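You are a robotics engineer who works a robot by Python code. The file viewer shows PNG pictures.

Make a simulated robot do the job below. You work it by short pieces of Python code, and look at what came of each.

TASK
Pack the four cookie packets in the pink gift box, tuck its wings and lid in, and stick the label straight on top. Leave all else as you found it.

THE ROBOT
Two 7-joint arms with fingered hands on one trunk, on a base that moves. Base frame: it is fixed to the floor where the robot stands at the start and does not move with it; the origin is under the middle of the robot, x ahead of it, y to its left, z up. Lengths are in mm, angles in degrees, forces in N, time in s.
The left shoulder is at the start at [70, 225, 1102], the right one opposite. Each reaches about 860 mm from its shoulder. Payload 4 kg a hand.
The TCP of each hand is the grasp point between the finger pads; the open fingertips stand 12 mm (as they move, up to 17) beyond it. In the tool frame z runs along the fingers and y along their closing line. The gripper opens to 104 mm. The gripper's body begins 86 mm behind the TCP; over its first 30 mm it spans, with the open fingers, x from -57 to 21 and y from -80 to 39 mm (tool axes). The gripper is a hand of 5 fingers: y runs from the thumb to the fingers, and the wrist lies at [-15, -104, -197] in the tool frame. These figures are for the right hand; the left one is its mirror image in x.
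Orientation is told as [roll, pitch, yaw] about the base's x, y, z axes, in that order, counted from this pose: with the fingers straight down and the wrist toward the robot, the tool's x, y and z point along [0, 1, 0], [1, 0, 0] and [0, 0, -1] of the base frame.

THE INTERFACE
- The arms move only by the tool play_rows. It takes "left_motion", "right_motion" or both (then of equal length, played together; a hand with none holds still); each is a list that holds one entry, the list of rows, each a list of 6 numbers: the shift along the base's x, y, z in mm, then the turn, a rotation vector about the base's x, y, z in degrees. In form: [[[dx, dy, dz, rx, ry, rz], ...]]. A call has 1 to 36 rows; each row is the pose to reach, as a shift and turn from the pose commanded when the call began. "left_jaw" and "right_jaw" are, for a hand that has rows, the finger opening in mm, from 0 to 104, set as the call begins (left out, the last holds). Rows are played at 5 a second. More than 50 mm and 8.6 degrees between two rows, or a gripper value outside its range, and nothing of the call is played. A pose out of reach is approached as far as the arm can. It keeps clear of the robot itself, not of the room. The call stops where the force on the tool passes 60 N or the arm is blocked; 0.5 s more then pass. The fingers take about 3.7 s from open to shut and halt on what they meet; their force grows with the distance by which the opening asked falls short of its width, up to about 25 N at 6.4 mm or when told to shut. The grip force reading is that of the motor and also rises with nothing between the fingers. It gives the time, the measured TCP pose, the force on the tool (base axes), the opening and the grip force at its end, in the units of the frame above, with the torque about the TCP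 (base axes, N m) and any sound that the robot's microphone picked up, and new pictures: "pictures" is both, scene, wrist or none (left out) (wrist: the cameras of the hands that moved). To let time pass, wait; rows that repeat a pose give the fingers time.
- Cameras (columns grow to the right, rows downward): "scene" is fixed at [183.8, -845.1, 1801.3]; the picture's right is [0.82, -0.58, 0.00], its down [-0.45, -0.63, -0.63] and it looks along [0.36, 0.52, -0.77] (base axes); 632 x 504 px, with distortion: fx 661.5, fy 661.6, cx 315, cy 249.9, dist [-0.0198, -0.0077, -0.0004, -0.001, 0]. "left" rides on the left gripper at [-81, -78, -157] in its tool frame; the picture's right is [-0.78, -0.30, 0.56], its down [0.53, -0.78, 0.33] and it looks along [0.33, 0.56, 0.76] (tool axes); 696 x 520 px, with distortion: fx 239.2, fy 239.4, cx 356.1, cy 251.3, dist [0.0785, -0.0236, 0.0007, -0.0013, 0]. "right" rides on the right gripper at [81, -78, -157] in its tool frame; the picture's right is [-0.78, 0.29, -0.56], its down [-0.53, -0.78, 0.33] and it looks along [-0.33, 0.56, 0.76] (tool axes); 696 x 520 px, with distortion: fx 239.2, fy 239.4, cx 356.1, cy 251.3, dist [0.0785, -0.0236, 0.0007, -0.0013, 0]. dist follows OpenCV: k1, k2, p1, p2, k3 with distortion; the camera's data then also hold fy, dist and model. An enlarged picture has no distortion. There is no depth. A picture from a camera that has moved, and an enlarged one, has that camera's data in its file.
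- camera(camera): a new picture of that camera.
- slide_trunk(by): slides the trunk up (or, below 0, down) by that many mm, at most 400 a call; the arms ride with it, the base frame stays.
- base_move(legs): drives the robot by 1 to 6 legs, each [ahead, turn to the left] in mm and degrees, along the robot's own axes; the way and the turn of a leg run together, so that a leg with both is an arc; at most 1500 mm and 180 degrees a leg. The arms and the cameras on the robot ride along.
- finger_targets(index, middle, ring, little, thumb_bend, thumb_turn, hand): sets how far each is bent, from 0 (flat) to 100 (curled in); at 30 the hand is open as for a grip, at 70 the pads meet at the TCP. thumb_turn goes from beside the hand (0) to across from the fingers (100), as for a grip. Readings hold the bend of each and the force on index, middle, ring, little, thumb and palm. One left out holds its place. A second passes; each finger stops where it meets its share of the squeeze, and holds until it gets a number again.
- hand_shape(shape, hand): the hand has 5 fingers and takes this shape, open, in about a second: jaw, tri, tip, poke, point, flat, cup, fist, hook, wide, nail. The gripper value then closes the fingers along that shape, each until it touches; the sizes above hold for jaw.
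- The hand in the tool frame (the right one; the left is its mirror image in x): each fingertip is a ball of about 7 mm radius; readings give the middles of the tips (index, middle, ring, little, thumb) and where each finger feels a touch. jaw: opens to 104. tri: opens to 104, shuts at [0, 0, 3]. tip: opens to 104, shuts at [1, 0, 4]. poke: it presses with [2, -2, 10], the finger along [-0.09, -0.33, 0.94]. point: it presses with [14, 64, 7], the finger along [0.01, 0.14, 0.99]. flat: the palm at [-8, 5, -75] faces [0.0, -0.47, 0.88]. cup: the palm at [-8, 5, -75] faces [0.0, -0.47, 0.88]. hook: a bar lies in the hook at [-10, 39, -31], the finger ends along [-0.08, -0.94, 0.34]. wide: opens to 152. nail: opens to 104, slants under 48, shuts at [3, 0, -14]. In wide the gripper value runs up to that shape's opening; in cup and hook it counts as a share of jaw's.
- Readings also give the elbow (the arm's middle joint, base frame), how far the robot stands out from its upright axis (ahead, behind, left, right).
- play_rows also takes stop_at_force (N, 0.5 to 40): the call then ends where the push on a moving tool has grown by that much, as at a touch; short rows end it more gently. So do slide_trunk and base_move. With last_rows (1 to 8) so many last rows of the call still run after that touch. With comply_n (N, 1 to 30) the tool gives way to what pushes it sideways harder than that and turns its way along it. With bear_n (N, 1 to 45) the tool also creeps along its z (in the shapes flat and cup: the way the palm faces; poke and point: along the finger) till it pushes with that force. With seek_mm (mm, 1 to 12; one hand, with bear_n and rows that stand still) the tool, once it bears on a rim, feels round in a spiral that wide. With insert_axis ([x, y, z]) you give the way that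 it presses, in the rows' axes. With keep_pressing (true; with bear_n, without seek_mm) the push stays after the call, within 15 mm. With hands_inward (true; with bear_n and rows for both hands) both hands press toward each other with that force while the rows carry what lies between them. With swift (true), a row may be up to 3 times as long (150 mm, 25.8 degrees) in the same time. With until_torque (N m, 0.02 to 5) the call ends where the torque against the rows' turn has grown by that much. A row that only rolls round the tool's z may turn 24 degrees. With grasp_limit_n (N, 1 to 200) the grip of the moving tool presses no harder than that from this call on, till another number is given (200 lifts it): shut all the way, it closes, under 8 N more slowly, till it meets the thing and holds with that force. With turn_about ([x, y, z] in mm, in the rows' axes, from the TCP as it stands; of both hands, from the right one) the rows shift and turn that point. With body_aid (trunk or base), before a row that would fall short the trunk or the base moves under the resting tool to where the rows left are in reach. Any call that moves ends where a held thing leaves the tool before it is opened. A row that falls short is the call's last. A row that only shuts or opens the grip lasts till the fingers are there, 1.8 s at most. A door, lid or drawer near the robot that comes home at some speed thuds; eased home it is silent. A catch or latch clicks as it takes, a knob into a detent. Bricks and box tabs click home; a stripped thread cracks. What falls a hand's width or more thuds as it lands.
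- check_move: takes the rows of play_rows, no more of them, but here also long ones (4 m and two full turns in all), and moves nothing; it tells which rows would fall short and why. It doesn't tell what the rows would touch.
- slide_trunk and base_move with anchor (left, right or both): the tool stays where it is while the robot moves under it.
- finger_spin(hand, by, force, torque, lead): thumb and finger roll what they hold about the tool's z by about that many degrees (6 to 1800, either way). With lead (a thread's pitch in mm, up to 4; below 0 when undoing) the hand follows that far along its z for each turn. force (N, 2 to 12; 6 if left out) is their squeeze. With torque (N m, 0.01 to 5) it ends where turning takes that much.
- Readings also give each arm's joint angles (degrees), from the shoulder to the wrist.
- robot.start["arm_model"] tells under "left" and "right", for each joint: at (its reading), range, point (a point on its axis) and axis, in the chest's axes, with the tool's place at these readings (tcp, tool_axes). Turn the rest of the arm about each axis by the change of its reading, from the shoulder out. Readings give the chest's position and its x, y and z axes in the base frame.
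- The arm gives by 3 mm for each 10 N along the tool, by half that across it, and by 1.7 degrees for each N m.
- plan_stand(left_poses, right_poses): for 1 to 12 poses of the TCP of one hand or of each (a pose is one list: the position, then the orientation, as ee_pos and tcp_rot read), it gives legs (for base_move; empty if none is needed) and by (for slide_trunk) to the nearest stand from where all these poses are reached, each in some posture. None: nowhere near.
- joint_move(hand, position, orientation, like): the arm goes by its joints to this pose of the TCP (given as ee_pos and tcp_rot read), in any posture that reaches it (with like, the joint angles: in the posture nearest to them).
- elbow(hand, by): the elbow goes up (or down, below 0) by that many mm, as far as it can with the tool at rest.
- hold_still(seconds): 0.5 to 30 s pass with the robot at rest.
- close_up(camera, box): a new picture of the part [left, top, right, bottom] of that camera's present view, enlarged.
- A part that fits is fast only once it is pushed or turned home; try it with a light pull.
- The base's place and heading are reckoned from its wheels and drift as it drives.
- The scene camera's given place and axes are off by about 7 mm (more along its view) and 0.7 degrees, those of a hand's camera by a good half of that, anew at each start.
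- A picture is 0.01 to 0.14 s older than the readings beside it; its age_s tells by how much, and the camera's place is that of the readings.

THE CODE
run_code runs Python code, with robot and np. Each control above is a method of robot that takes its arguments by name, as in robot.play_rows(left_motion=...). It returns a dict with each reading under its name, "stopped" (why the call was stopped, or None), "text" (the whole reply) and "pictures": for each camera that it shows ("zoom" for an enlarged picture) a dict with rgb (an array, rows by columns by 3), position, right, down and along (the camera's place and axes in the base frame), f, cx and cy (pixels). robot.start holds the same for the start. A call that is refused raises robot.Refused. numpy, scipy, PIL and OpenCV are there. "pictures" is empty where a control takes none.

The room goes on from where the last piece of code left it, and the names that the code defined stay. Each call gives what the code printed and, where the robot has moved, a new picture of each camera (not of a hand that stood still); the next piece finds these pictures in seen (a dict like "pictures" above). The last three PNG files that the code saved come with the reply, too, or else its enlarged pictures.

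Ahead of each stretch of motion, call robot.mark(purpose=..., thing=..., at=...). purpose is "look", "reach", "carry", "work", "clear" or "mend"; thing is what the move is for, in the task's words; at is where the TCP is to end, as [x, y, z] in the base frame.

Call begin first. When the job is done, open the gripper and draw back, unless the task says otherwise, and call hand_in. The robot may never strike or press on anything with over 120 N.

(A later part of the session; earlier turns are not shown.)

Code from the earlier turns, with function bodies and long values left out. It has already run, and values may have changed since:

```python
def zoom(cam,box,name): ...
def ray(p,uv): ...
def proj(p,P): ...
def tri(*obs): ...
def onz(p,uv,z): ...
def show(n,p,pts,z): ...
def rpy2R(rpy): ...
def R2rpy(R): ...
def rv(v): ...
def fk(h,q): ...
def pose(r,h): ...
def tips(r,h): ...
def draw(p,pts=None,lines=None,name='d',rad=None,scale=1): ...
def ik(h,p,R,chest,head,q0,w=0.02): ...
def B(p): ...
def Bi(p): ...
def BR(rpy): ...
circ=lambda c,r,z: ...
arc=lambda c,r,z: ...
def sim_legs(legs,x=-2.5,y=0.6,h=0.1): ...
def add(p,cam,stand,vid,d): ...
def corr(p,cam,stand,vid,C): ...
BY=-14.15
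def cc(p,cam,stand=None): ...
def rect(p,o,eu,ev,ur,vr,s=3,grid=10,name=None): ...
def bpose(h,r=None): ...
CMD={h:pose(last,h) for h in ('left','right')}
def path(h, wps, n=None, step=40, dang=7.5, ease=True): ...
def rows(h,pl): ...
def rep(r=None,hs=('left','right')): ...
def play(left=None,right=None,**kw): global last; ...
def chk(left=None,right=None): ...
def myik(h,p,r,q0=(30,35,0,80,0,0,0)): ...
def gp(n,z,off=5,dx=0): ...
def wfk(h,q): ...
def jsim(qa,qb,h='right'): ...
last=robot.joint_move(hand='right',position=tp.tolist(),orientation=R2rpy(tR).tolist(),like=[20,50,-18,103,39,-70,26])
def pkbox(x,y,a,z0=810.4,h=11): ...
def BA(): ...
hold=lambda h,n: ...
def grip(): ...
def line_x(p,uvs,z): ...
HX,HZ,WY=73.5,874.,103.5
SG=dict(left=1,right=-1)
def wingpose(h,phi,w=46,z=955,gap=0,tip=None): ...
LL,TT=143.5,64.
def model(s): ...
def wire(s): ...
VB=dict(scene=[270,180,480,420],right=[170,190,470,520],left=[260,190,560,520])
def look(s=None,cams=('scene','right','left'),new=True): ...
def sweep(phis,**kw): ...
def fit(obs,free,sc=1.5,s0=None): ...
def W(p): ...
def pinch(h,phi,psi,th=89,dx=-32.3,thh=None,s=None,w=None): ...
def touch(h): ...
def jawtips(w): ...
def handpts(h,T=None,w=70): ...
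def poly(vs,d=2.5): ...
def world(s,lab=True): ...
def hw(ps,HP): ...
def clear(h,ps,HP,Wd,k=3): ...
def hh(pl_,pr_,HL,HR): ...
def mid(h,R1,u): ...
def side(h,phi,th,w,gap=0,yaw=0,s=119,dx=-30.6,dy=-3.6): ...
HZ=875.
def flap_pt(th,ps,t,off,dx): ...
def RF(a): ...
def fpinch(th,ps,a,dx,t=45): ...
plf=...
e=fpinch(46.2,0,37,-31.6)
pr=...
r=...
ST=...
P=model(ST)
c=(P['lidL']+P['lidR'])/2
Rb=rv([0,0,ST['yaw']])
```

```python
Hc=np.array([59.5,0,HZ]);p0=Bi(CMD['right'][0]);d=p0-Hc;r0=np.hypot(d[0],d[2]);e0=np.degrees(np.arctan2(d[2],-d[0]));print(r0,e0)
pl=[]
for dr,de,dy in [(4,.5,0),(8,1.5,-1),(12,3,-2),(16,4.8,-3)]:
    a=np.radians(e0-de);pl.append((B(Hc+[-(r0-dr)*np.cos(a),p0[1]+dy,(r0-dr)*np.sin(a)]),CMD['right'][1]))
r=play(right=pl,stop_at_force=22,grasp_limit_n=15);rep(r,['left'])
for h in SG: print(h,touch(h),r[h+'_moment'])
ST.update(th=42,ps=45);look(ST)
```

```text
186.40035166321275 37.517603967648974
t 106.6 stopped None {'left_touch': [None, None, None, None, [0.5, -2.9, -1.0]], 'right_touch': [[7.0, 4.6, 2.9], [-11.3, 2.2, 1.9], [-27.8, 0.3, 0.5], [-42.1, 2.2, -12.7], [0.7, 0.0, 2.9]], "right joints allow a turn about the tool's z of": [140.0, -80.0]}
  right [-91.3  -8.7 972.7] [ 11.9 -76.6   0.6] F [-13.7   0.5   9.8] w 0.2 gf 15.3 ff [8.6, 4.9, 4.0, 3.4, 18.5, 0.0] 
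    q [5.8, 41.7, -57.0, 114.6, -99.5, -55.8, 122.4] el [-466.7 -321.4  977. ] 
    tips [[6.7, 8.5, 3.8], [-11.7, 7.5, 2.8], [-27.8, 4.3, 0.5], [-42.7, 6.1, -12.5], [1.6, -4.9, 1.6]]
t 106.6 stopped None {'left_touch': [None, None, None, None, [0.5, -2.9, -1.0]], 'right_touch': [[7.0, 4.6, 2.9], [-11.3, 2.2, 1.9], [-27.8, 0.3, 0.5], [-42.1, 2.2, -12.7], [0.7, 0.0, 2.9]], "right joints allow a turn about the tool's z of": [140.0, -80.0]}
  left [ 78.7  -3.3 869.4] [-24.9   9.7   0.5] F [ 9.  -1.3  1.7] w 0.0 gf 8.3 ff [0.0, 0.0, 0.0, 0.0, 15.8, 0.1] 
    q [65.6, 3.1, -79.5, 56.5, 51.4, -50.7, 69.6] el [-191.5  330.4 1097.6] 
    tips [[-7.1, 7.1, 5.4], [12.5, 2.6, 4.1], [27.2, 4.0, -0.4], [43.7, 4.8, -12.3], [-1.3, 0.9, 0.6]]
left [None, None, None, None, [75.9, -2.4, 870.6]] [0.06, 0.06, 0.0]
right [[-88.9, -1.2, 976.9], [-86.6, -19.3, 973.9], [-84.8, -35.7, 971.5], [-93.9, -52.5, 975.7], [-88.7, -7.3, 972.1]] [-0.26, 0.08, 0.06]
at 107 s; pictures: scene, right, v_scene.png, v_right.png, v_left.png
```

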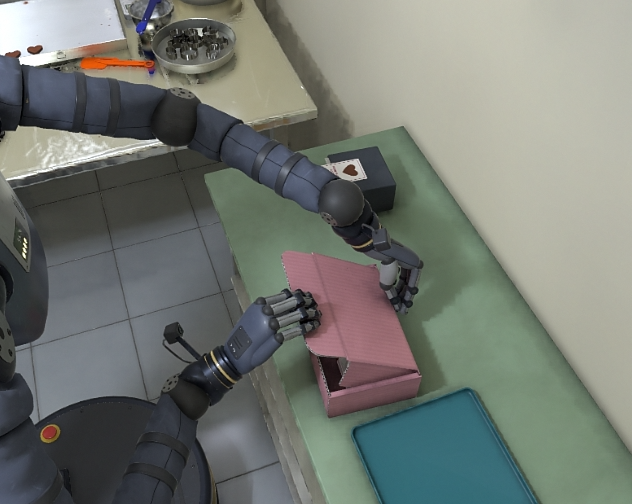

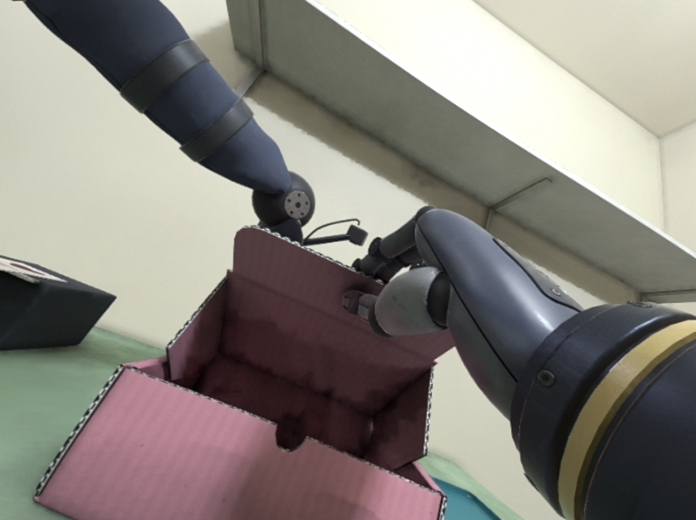

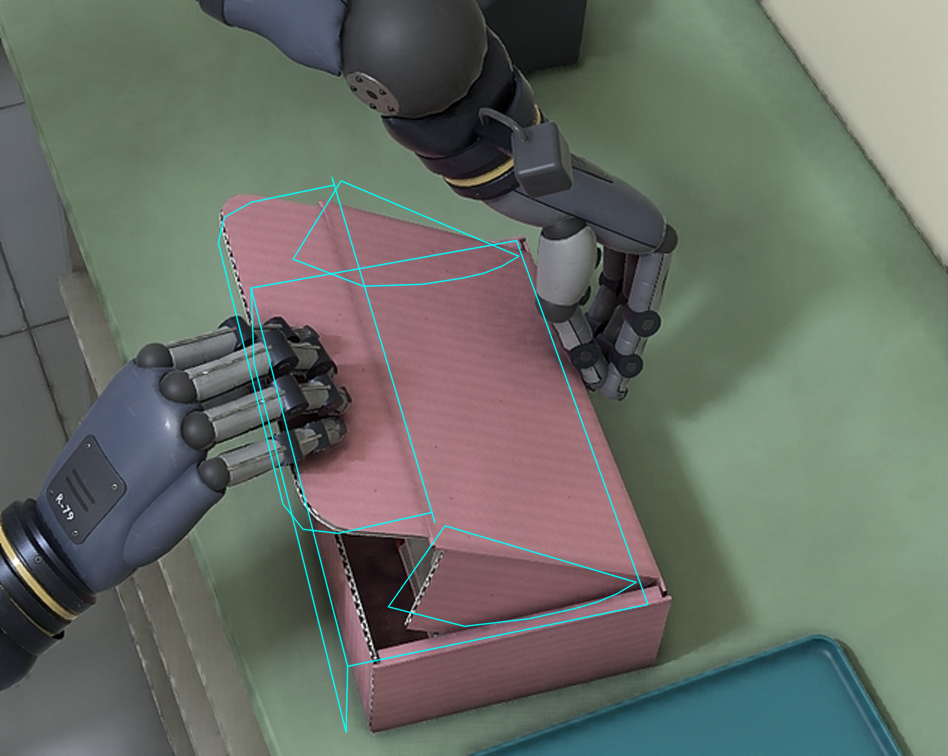

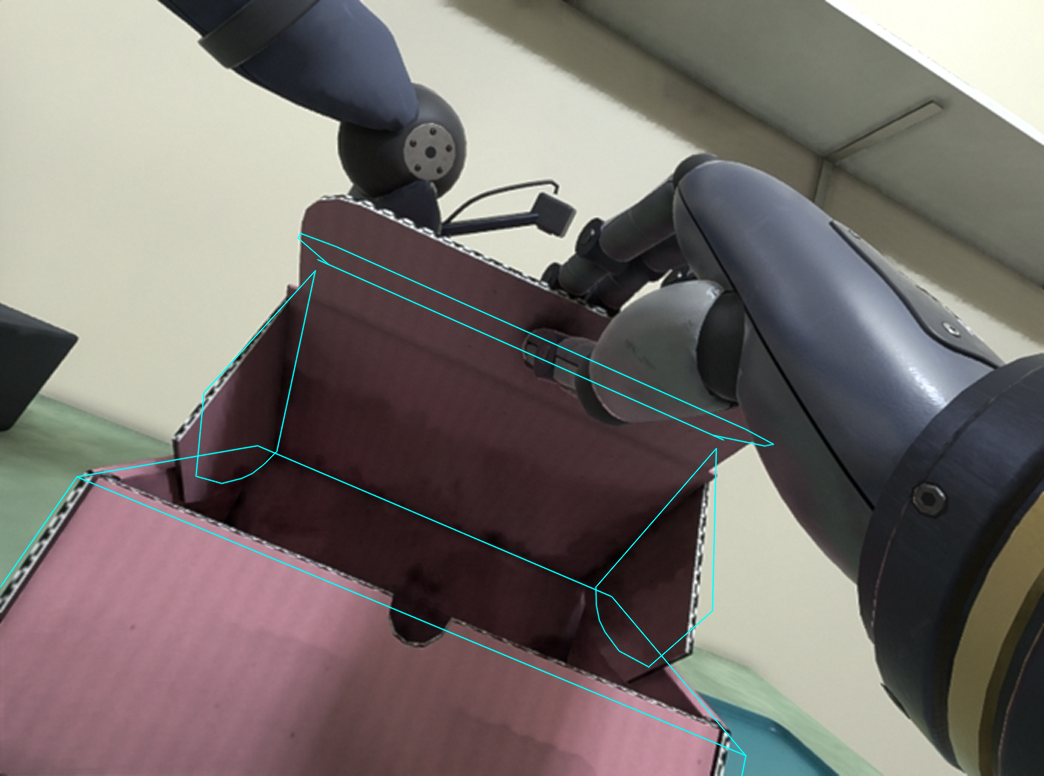

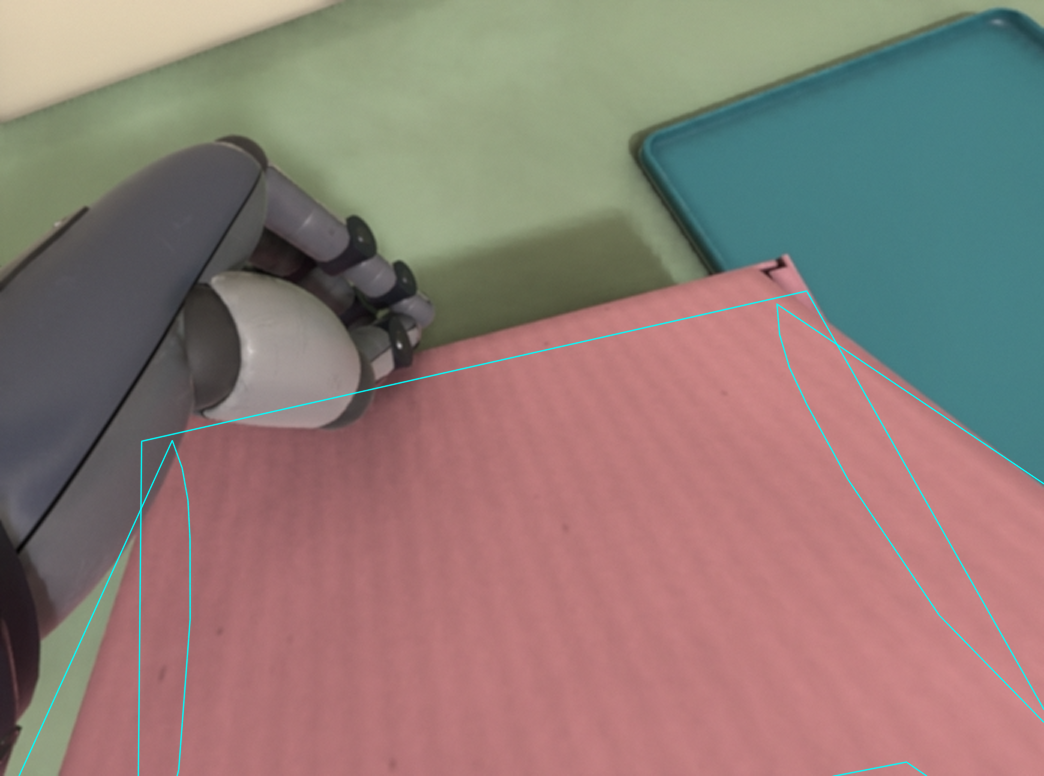

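```python
ST=fit(dict(scene=dict(FRb=(372,731),BRb=(655,663),BRt=(671,598),FRt=(373,665),BLt=(522,238),lidR=(433,545),wRt=(407,627),lidL=(321,202)),
 right=dict(FLt=(88,472),lidL=(289,287),lidR=(716,474),wRt=(691,654),wLt=(175,437)),
 left=dict(BRt=(787,255))),['dx','dy','yaw','th'],s0=dict(ST,th=34,yaw=-6))
def flapcoords():
    P=model(ST);c=(P['lidL']+P['lidR'])/2;Rb=rv([0,0,ST['yaw']])
    for t in touch('right'):
        if t is not None: d=(np.array(t)-c)@Rb;print(d,np.hypot(d[0],d[2]).round(1),round(ST['th']-np.degrees(np.arctan2(d[2],-d[0])),1))
flapcoords();ST['ps']=5
def flap_pt(th,ps,t,off,bx,y=0):
    a=np.radians(th);b=np.radians(th-ps)
    p=np.array([HX,y,HZ])+LL*np.array([-np.cos(a),0,np.sin(a)])+t*np.array([-np.cos(b),0,np.sin(b)])+off*np.array([np.sin(b),0,np.cos(b)])
    return rv([0,0,bx[2]])@p+[bx[0],bx[1],0]
def RF(a,sk,bx): return rv([0,0,bx[2]])@rpy2R([0,-(90-a),0])@rv([0,sk,0])
def fpinch(th,ps,a,bx,t=41,sk=-20,y=0):
    R=RF(a,sk,bx);return flap_pt(th,ps,t,0,bx,y)-R@[0,0,3.5],R
BX=(ST['dx']-5,ST['dy'],ST['yaw'])
print(RF(0,-20,(0,0,0))@jawtips(0).T)
for a in [(40,2,34),(42,20,5),(44,45,-12),(42,70,-12)]:
    myik('right',*fpinch(*a,BX),q0=last['right_joint angles'])
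chk(right=[W(fpinch(*a,BX)) for a in [(40,2,30),(42,20,5),(44,45,-12),(42,70,-12),(22,105,20)]])
```

```text
{'dx': -5.5, 'dy': -13.8, 'yaw': -5.6, 'th': 33.9, 'pl': 88.0, 'pr': 88.0, 'ps': 45.0} res [-0.5 -0.2 -1.2 -0.2 -0.3 -1.6  0.4 -0.1  1.3 -1.4  0.  -0.8 -0.3 -1.3
 -0.9 -0.6  2.5  1.7  3.2  0.5  0.6  0.5  0.7  0.4  2.1  2.  -2.3  1.1]
[-38.6   4.4  21.9] 44.4 4.4
[-34.6 -13.4  18.9] 39.4 5.3
[-31.2 -29.5  16.5] 35.3 6.0
[-38.6 -47.1  20.7] 43.8 5.7
[-37.8  -1.7  17.1] 41.5 9.6
[[  5.8  -0.   -9.6 -26.3   2.8]
 [  4.3 -11.7 -26.3 -35.7  -1. ]
 [  6.5   7.    8.    8.   -8. ]]
right [-81.5  -5.6 994.3] [  8.  14. -54. 120. -74. -79.  57.] 0.0 [-448. -180.  913.]
right [-84.4  -5.3 986.7] [   4.   14.  -53.  100. -111.  -78.   94.] 0.0 [-470. -177.  910.]
right [-83.9  -5.4 973.3] [  10.   12.  -56.   82. -123.  -93.  111.] 0.0 [-434. -167.  914.]
right [-82.6  -5.5 951.1] [  11.   11.  -57.   76. -123.  -96.  114.] 0.0 [-430. -160.  913.]
5 every row is in reach
right fingertips at the last pose, as now bent (base frame): [[538.0, -365.0, 889.0], [526.0, -378.0, 891.0], [513.0, -390.0, 891.0], [495.0, -393.0, 898.0], [529.0, -367.0, 879.0]]
at 107 s; pictures: scene
```

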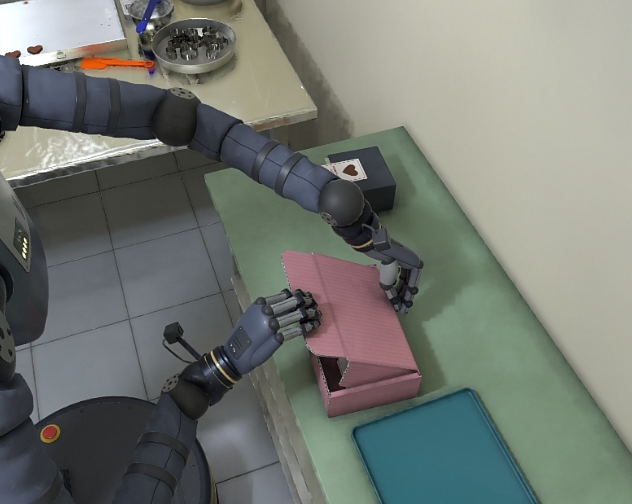

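```python
pc=CMD['right'][0]+CMD['right'][1]@[0,1.5,3];ax=rv([0,0,BY+ST['yaw']])@[0,1,0]
pl=[]
for a in (5,11,17,22):
    R=rv(-a*ax)@CMD['right'][1];pl.append((pc-R@[0,1.5,3],R))
r=play(right=pl);rep(r,['left'])
for h in SG: print(h,touch(h),r[h+'_moment'])
ST.update(th=40,ps=35);look(ST)
```

```text
t 107.9 stopped None {'left_touch': [None, None, [27.1, -2.3, 1.0], None, None], 'right_touch': [[4.8, 4.1, 1.9], [-11.7, 2.4, 1.0], [-27.0, 0.0, -0.8], [-47.8, 11.0, -35.6], [-0.6, -1.0, 3.7]], "right joints allow a turn about the tool's z of": [70.0, -150.0]}
  right [-88.2 -10.3 968.4] [-149.   -81.7  161.4] F [-10.2  -1.7   4.9] w 0.2 gf 15.0 ff [10.4, 4.1, 3.0, 5.2, 21.3, 0.1] 
    q [11.8, 36.5, -62.2, 95.4, -124.1, -72.5, 137.7] el [-435.8 -294.6  964.4] 
    tips [[4.6, 8.3, 3.7], [-11.1, 6.1, 3.0], [-28.5, 3.8, 1.1], [-43.8, 5.9, -11.6], [0.7, -4.9, 2.1]]
t 107.9 stopped None {'left_touch': [None, None, [27.1, -2.3, 1.0], None, None], 'right_touch': [[4.8, 4.1, 1.9], [-11.7, 2.4, 1.0], [-27.0, 0.0, -0.8], [-47.8, 11.0, -35.6], [-0.6, -1.0, 3.7]], "right joints allow a turn about the tool's z of": [70.0, -150.0]}
  left [ 80.2  -2.5 870.4] [-24.9   9.7   0.4] F [8.3 0.1 3.4] w 0.0 gf 7.7 ff [0.0, 0.0, 1.1, 0.1, 0.0, 0.1] 
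    q [65.6, 3.2, -79.5, 56.7, 51.4, -50.8, 69.5] el [-192.6  332.5 1101.2] 
    tips [[-8.1, 7.1, 5.2], [11.1, 2.2, 3.1], [27.5, 3.9, 0.5], [43.7, 4.8, -12.3], [-0.7, 3.0, -0.6]]
left [None, None, [75.7, 21.7, 858.6], None, None] [0.03, 0.03, -0.04]
right [[-87.9, -5.0, 972.3], [-85.1, -21.3, 971.8], [-83.3, -36.8, 970.3], [-114.2, -64.1, 978.4], [-84.3, -10.1, 967.9]] [-0.25, 0.29, 0.01]
at 108 s; pictures: scene, right, v_scene.png, v_right.png, v_left.png
```

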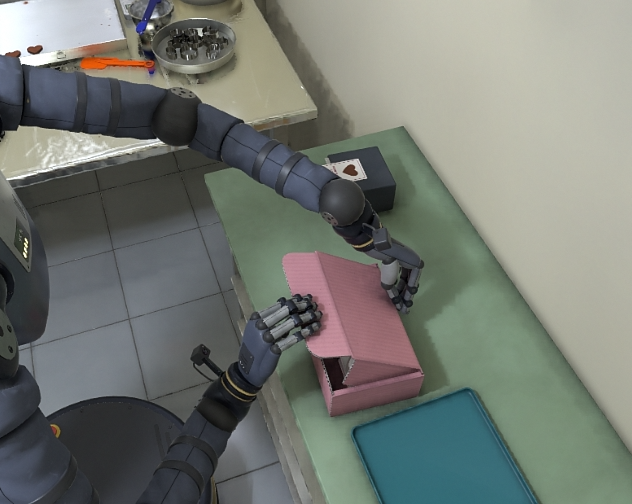

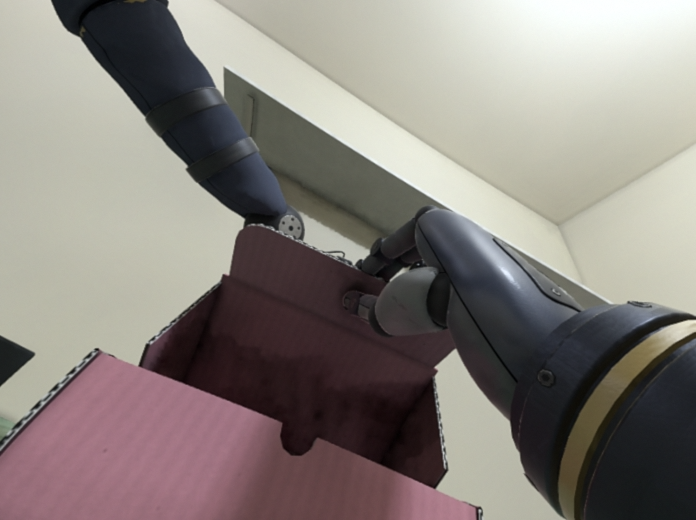

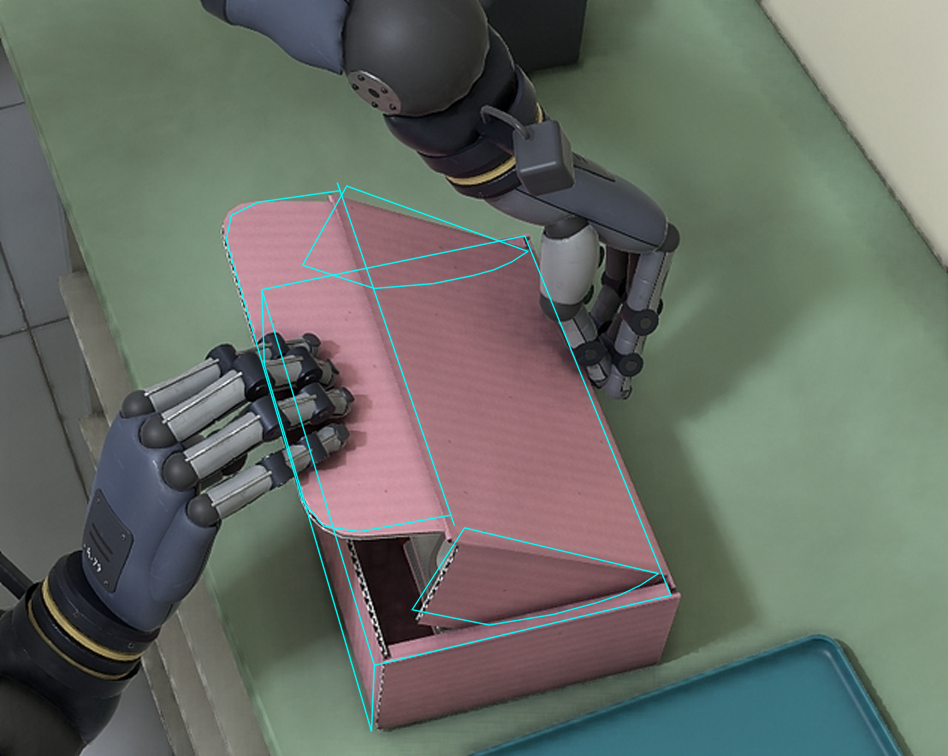

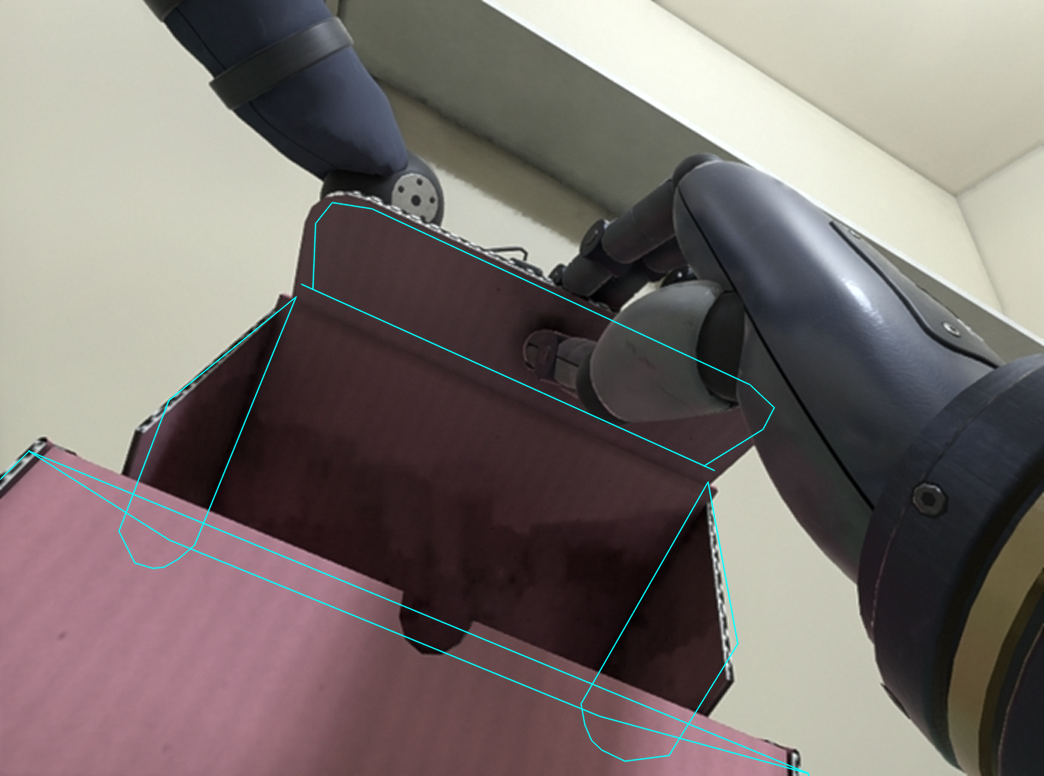

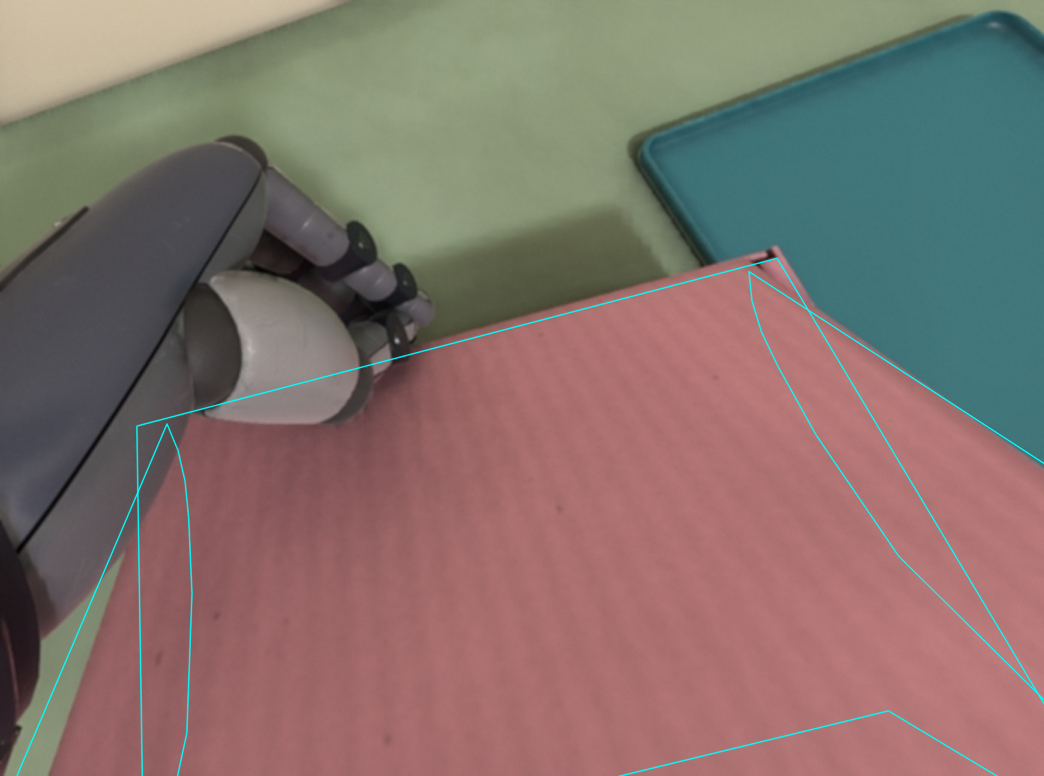

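```python
ST=fit(dict(scene=dict(FRb=(380,729),BRb=(662,661),BRt=(679,595),FRt=(383,662),BLt=(527,236),lidR=(450,538),wRt=(421,622),lidL=(330,196)),
 right=dict(FLt=(40,439),FRt=(799,753),lidL=(281,296),lidR=(718,489),wRt=(731,680),wLt=(135,431)),
 left=dict(BRt=(778,246))),['dx','dy','yaw','th'],s0=dict(ST,th=36))
flapcoords()
for h in SG: print(h,Bi(CMD[h][0]),bpose(h)[0])
BX=(ST['dx'],ST['dy'],ST['yaw'])
Rc=rv([0,0,-BY])@CMD['right'][1];axb=rv([0,0,ST['yaw']])@[0,1,0]
pc=Bi(CMD['right'][0]+CMD['right'][1]@[0,1.5,3]);print(pc,flap_pt(ST['th'],22,40.5,0,BX,-3))
def fp2(th,ps,da,push=0,t=40.5):
    R=rv(-da*axb)@Rc;return flap_pt(th,ps,t,0,BX,-2)+[push,0,-push*.4]-R@[0,1.5,3],R
FS=[(37.5,33,4,2),(38.5,44,7,2),(39,55,9,2),(39,65,10,1.5),(38.5,74,10,1.5)]
HRc=handpts('right',last['right_fingertips'])
for a in FS:
    Wd=world(dict(ST,th=a[0],ps=a[1]));Wd.pop('flap');print(fp2(*a)[0],clear('right',W(fp2(*a)),HRc,Wd))
chk(right=[W(fp2(*a)) for a in FS])
```

```text
{'dx': -1.5, 'dy': -14.5, 'yaw': -5.3, 'th': 35.3, 'pl': 88.0, 'pr': 88.0, 'ps': 35.0} res [ 0.   0.3 -0.6 -0.3  0.  -1.2  0.2  0.9  1.8 -1.1 -1.2 -0.  -2.  -1.
 -0.  -0.  -0.8  4.3 -0.1  5.2  2.9 -0.1 -0.3  0.2  0.6  0.6  3.   0.6
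 -3.   0.1]
[-43.3   1.4  14.5] 45.6 16.8
[-39.  -14.6  14. ] 41.4 15.6
[-35.7 -29.9  12.5] 37.8 16.0
[-64.  -59.9  20.6] 67.2 17.4
[-39.2  -3.4  10.1] 40.5 20.9
left [ 79.   -2.5 866. ] [ 80.2  -2.5 870.4]
right [-88.2 -10.3 968.4] [-88.2 -10.3 968.4]
[-85.5  -9.5 970.3] [-84.5  -9.7 967.1]
[-82.6  -9.7 962.7] [(24.5, 'lid', 'ring3'), (56.7, 'front', 'th1'), (60.0, 'table', 'flange')]
[-80.9  -9.8 957.5] [(24.0, 'lid', 'ring3'), (47.3, 'table', 'flange'), (48.9, 'front', 'th1')]
[-78.7 -10.  951.1] [(23.5, 'lid', 'ring3'), (36.3, 'table', 'flange'), (40.8, 'front', 'th1')]
[-76.6 -10.3 944.7] [(23.7, 'lid', 'ring3'), (28.2, 'table', 'flange'), (34.0, 'front', 'th1')]
[-74.  -10.5 937.9] [(22.4, 'table', 'flange'), (23.6, 'lid', 'ring3'), (27.7, 'front', 'th1')]
5 every row is in reach
right fingertips at the last pose, as now bent (base frame): [[530.0, -365.0, 944.0], [529.0, -380.0, 944.0], [527.0, -397.0, 943.0], [514.0, -412.0, 943.0], [532.0, -370.0, 932.0]]
at 108 s; pictures: scene
```

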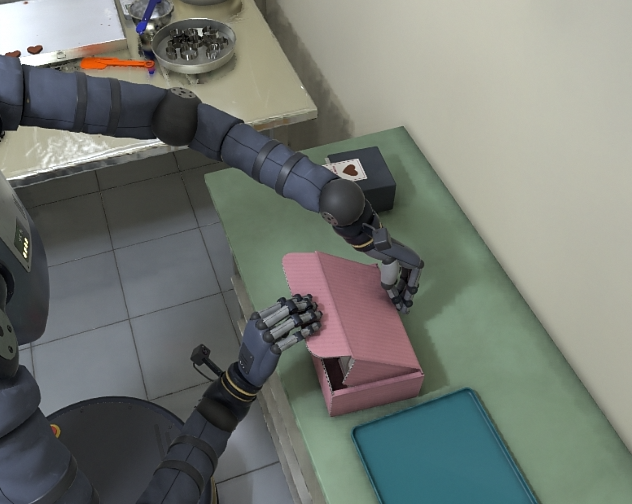

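```python
def play(left=None,right=None,**kw):
    global last
    pls={h:v for h,v in (('left',left),('right',right)) if v is not None}
    n=max(len(v) for v in pls.values())
    pls={h:v+[v[-1]]*(n-len(v)) for h,v in pls.items()}
    last=robot.play_rows(**{h+'_motion':rows(h,v) for h,v in pls.items()},**kw)
    for h,v in pls.items():
        CMD[h]=v[-1] if (not last['stopped'] and 'bear_n' not in kw) else pose(last,h)
    rep(last,list(pls))
    return last
CMD['right']=(B([-83.1,-10.5,966]),CMD['right'][1])
FS=[(37.5,31,4,5),(38.5,43,7,5),(39,54,8.5,4),(39,65,9,3.5),(39,75,9,3)]
r=play(right=[W(fp2(*a)) for a in FS],grasp_limit_n=12);rep(r,['left'])
for h in SG: print(h,touch(h),r[h+'_moment'])
ST.update(th=39,ps=73);look(ST)
```

```text
t 109.4 stopped None {'left_touch': [None, None, [27.7, -2.2, 1.0], None, None], 'right_touch': [[6.8, 1.0, 4.7], [-11.5, 3.5, 6.5], [-29.3, 3.1, 3.1], [-43.5, -0.2, -10.9], [-0.8, -3.2, 0.9]], "right joints allow a turn about the tool's z of": [40.0, -150.0]}
  right [-76.6 -10.3 942.7] [-158.1  -71.8  169.9] F [-9.2 -0.2  7.4] w 0.2 gf 12.3 ff [5.9, 7.1, 8.5, 0.7, 11.1, 0.1] 
    q [16.4, 29.4, -64.1, 77.1, -132.6, -85.4, 144.8] el [-412.5 -258.7  948.4] 
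    tips [[6.0, 6.1, 3.6], [-11.4, 6.8, 3.4], [-29.4, 6.8, 2.0], [-43.2, 5.0, -12.9], [-1.4, -8.7, 2.2]]
t 109.4 stopped None {'left_touch': [None, None, [27.7, -2.2, 1.0], None, None], 'right_touch': [[6.8, 1.0, 4.7], [-11.5, 3.5, 6.5], [-29.3, 3.1, 3.1], [-43.5, -0.2, -10.9], [-0.8, -3.2, 0.9]], "right joints allow a turn about the tool's z of": [40.0, -150.0]}
  left [ 79.9  -2.3 870.7] [-25.    9.7   0.3] F [ 7.5 -0.4  4.5] w 0.0 gf 7.6 ff [0.1, 0.1, 0.7, 0.1, 0.1, 0.0] 
    q [65.6, 3.2, -79.5, 56.6, 51.4, -50.8, 69.6] el [-192.6  332.5 1101.2] 
    tips [[-7.0, 8.6, 6.7], [11.5, 2.5, 4.7], [27.4, 3.9, 0.4], [43.7, 4.8, -12.3], [-0.7, 3.0, -0.6]]
left [None, None, [75.4, 22.3, 858.6], None, None] [-0.02, -0.02, -0.03]
right [[-73.8, -2.6, 944.2], [-69.5, -20.0, 949.2], [-69.2, -38.1, 950.0], [-78.6, -55.1, 944.4], [-74.6, -11.1, 940.0]] [-0.26, -0.24, -0.2]
at 109 s; pictures: scene, right, v_scene.png, v_right.png, v_left.png
```

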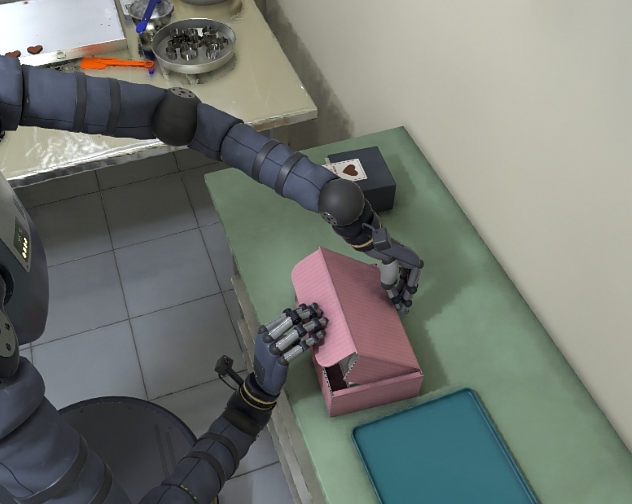

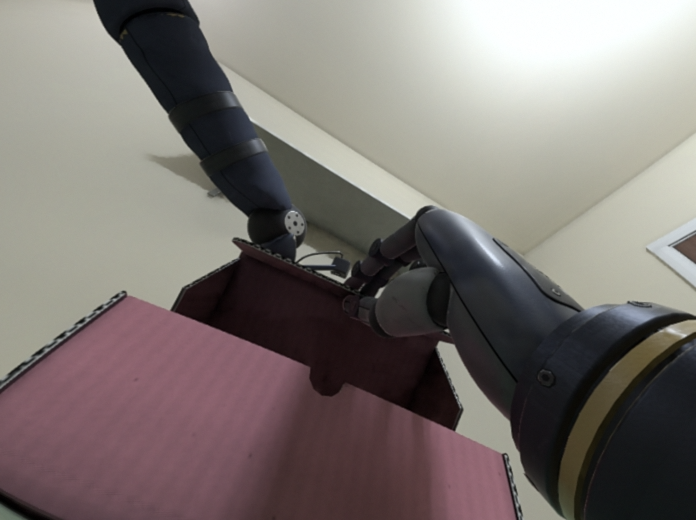

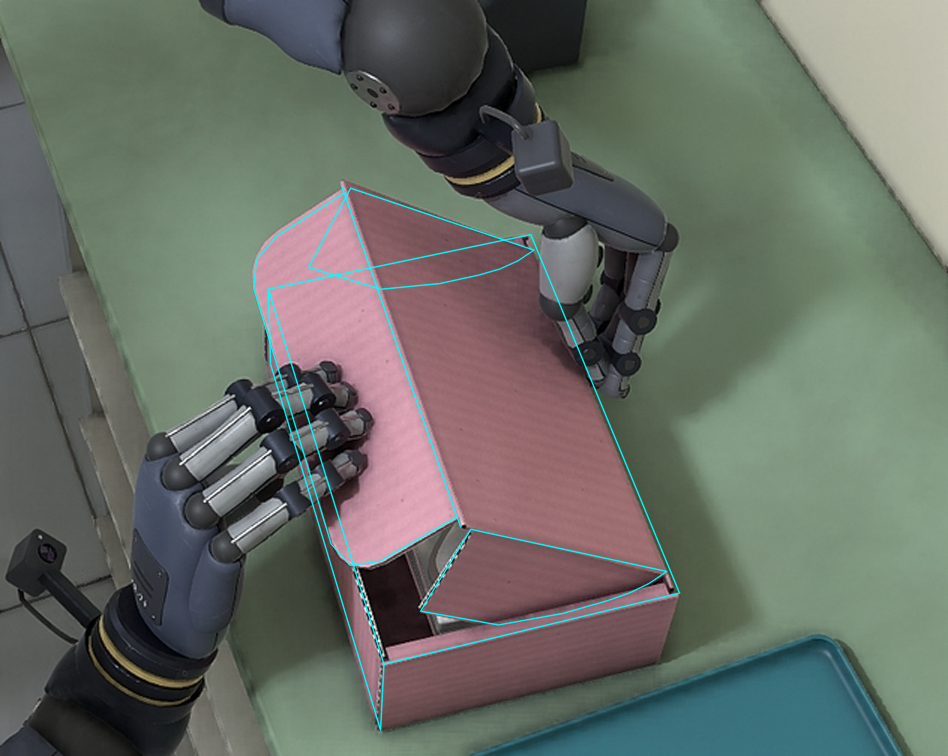

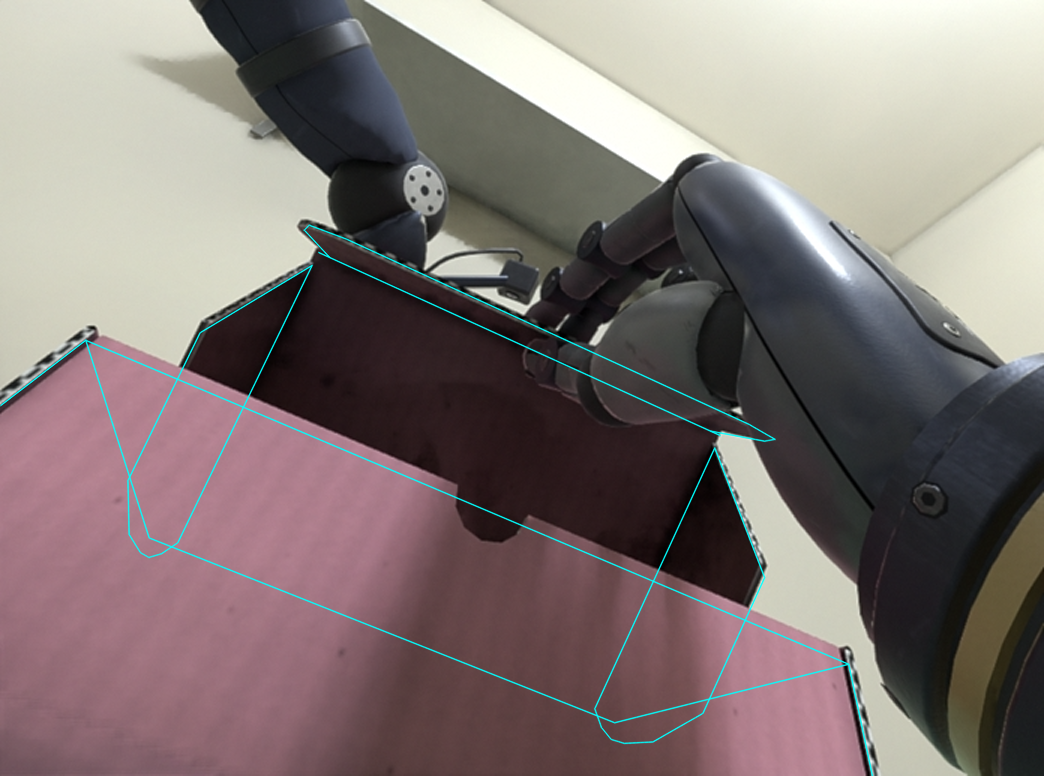

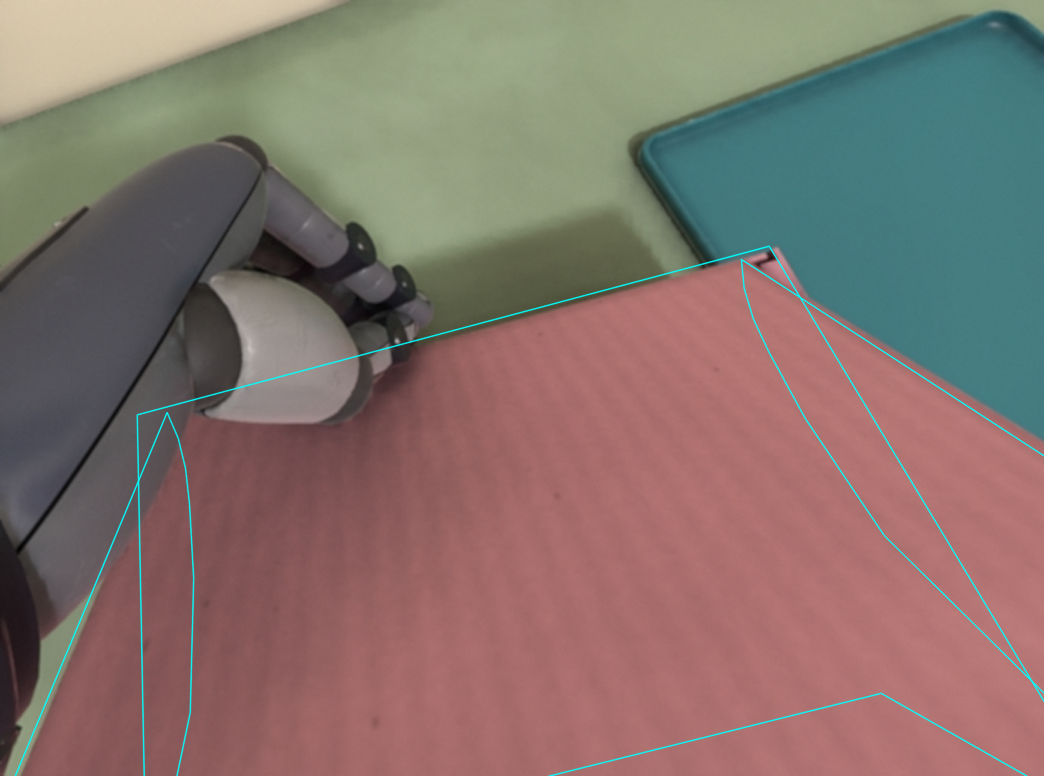

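```python
ti=Bi(tips(last,'right')[0]);print(ti,flap_pt(39,73,38,8.5,BX,4),Bi(CMD['right'][0]+CMD['right'][1]@[6,6,3.6]))
print(R2rpy(RF(-17.8,17.5,BX)),R2rpy(rv([0,0,-BY])@CMD['right'][1]))
def fpush(th,ps,a,sk,w,push=2.,t=None):
    R=RF(a,sk,BX);t=38-7*np.radians((a-(th-ps))-16) if t is None else t
    return flap_pt(th,ps,t,8.5,BX,4)+[push,0,-push*.5]-R@[6,w/2+6.3,4],R
FS=[(39,73,-17,16,2),(39,73,-14,14,7),(39,73,-9,12,12.5),(39,74,-3,10,18),(38.5,75,3,8,23.5),(38,77,9,6,29),(37.5,79,14,4,35),(37,82,18,2,40),(36.5,86,20,1,46),(36,91,21,0,46)]
for a in FS+[(34,100,21,0,46),(31,107,21,0,46),(26,108,21,0,46),(19,105,21,0,46)]:
    Wd=world(dict(ST,th=a[0],ps=a[1]));H=handpts('right',w=a[4]);k=[i for i,n in enumerate(H[1]) if n[:2]=='th' or n[-1] not in '3']
    print(a,fpush(*a)[0],clear('right',W(fpush(*a,push=0)),(H[0][k],[H[1][i] for i in k]),Wd))
chk(right=[W(fpush(*a)) for a in FS+[(31,107,21,0,46),(19,105,21,0,46)]])
```

```text
[-76.3  -3.4 948.8] [-75.1  -3.6 951.1] [-71.   -3.6 944. ]
[-162.5  -72.2  174.7] [-156.   -72.8  168.2]
(39, 73, -17, 16, 2) [-73.6 -10.4 942.6] [(-1.7, 'flap', 'th3'), (28.6, 'table', 'flange'), (31.6, 'front', 'th1')]
(39, 73, -14, 14, 7) [-73.3 -10.4 940.3] [(2.7, 'flap', 'th3'), (30.8, 'front', 'th2'), (32.9, 'lid', 'ring2')]
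(39, 73, -9, 12, 12.5) [-73.4 -10.3 937.9] [(6.3, 'flap', 'th2'), (29.3, 'front', 'th2'), (32.4, 'lid', 'ring2')]
(39, 74, -3, 10, 18) [-73.9 -10.1 935.2] [(8.0, 'flap', 'th2'), (26.9, 'front', 'th2'), (31.3, 'lid', 'ring2')]
(38.5, 75, 3, 8, 23.5) [-75.5  -9.9 931.4] [(9.5, 'flap', 'th3'), (24.6, 'front', 'th2'), (29.4, 'lid', 'middle2')]
(38, 77, 9, 6, 29) [-77.4  -9.6 927.5] [(10.5, 'flap', 'th3'), (22.8, 'front', 'th3'), (27.1, 'lid', 'middle2')]
(37.5, 79, 14, 4, 35) [-79.4  -9.3 923.5] [(12.5, 'flap', 'th3'), (17.4, 'front', 'th3'), (25.2, 'lid', 'middle2')]
(37, 82, 18, 2, 40) [-81.   -9.  919.7] [(12.7, 'flap', 'middle2'), (13.9, 'front', 'th3'), (23.2, 'lid', 'middle2')]
(36.5, 86, 20, 1, 46) [-81.7  -8.9 914.8] [(10.1, 'front', 'th3'), (12.1, 'flap', 'middle2'), (21.5, 'lid', 'middle2')]
(36, 91, 21, 0, 46) [-80.7  -8.9 912.2] [(8.3, 'front', 'th3'), (11.3, 'flap', 'middle2'), (19.3, 'lid', 'middle2')]
(34, 100, 21, 0, 46) [-78.7  -9.1 905. ] [(3.9, 'front', 'th3'), (9.1, 'flap', 'middle2'), (15.3, 'lid', 'middle2')]
(31, 107, 21, 0, 46) [-78.1  -9.1 896.8] [(3.1, 'front', 'th3'), (6.7, 'flap', 'middle2'), (11.6, 'lid', 'middle2')]
(26, 108, 21, 0, 46) [-81.2  -8.8 885.1] [(5.2, 'flap', 'middle2'), (6.3, 'front', 'th3'), (9.5, 'lid', 'middle2')]
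(19, 105, 21, 0, 46) [-86.1  -8.4 868.6] [(4.1, 'flap', 'middle2'), (8.1, 'lid', 'middle2'), (11.1, 'front', 'th3')]
12 every row is in reach
right fingertips at the last pose, as now bent (base frame): [[519.0, -359.0, 874.0], [514.0, -375.0, 874.0], [507.0, -392.0, 875.0], [488.0, -400.0, 878.0], [512.0, -364.0, 860.0]]
at 109 s; pictures: scene
```

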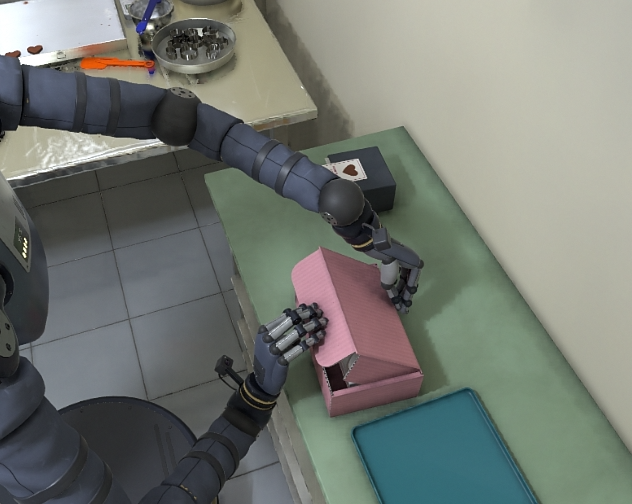

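```python
FS=[(39,74,-16,16,2,3.5),(39,75,-13,14,7,3),(39,75,-8,12,12.5,2.5),(38.7,76,-2,10,18),(38.3,77,4,8,23.5),(38,78,10,6,29),(37.5,80,15,4,35),(37,82,19,2,40),(36.5,85,22,1,46),(36,90,24,0,52)]
r=play(right=[W(fpush(*a)) for a in FS],right_jaw=52);rep(r,['left'])
for h in SG: print(h,touch(h),r[h+'_moment'])
VB['scene']=[280,225,450,425]
ST.update(th=36,ps=90);look(ST,('scene','right'))
```

```text
t 111.9 stopped None {'right_touch': [[8.0, 26.3, 7.1], [-9.7, 28.0, 8.3], None, None, None], "right joints allow a turn about the tool's z of": [90.0, -280.0]}
  right [-85.1  -9.2 912.4] [  0.7 -66.8  -6.2] F [-3.6 -0.1  4.3] w 51.3 gf 0.0 ff [2.1, 3.2, 0.1, 0.0, 0.0, 0.0] 
    q [-0.9, 26.7, -52.2, 109.0, -92.3, -61.2, 101.7] el [-495.7 -244.7  928.6] 
    tips [[7.3, 31.8, 3.3], [-11.0, 32.5, 4.3], [-27.3, 33.7, 0.0], [-43.2, 36.7, -13.3], [0.4, -34.1, 3.5]]
t 111.9 stopped None {'right_touch': [[8.0, 26.3, 7.1], [-9.7, 28.0, 8.3], None, None, None], "right joints allow a turn about the tool's z of": [90.0, -280.0]}
  left [ 77.6  -2.3 868.2] [-24.9  10.1   0.3] F [ 2.9 -0.7  1.8] w 0.0 gf 8.7 ff [0.1, 0.1, 0.1, 0.0, 0.0, 0.0] 
    q [65.4, 3.2, -79.6, 56.9, 51.3, -50.9, 69.8] el [-189.4  328.4 1099.9] 
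    tips [[-5.7, 7.1, 4.7], [12.0, 2.3, 4.2], [26.8, 2.7, 0.5], [43.7, 4.8, -12.3], [0.1, 2.6, -0.7]]
left [] [0.01, 0.02, 0.01]
right [[-67.5, -2.9, 933.8], [-67.4, -20.7, 934.8], None, None, None] [-0.09, -0.13, 0.02]
at 112 s; pictures: scene, right, v_scene.png, v_right.png
```

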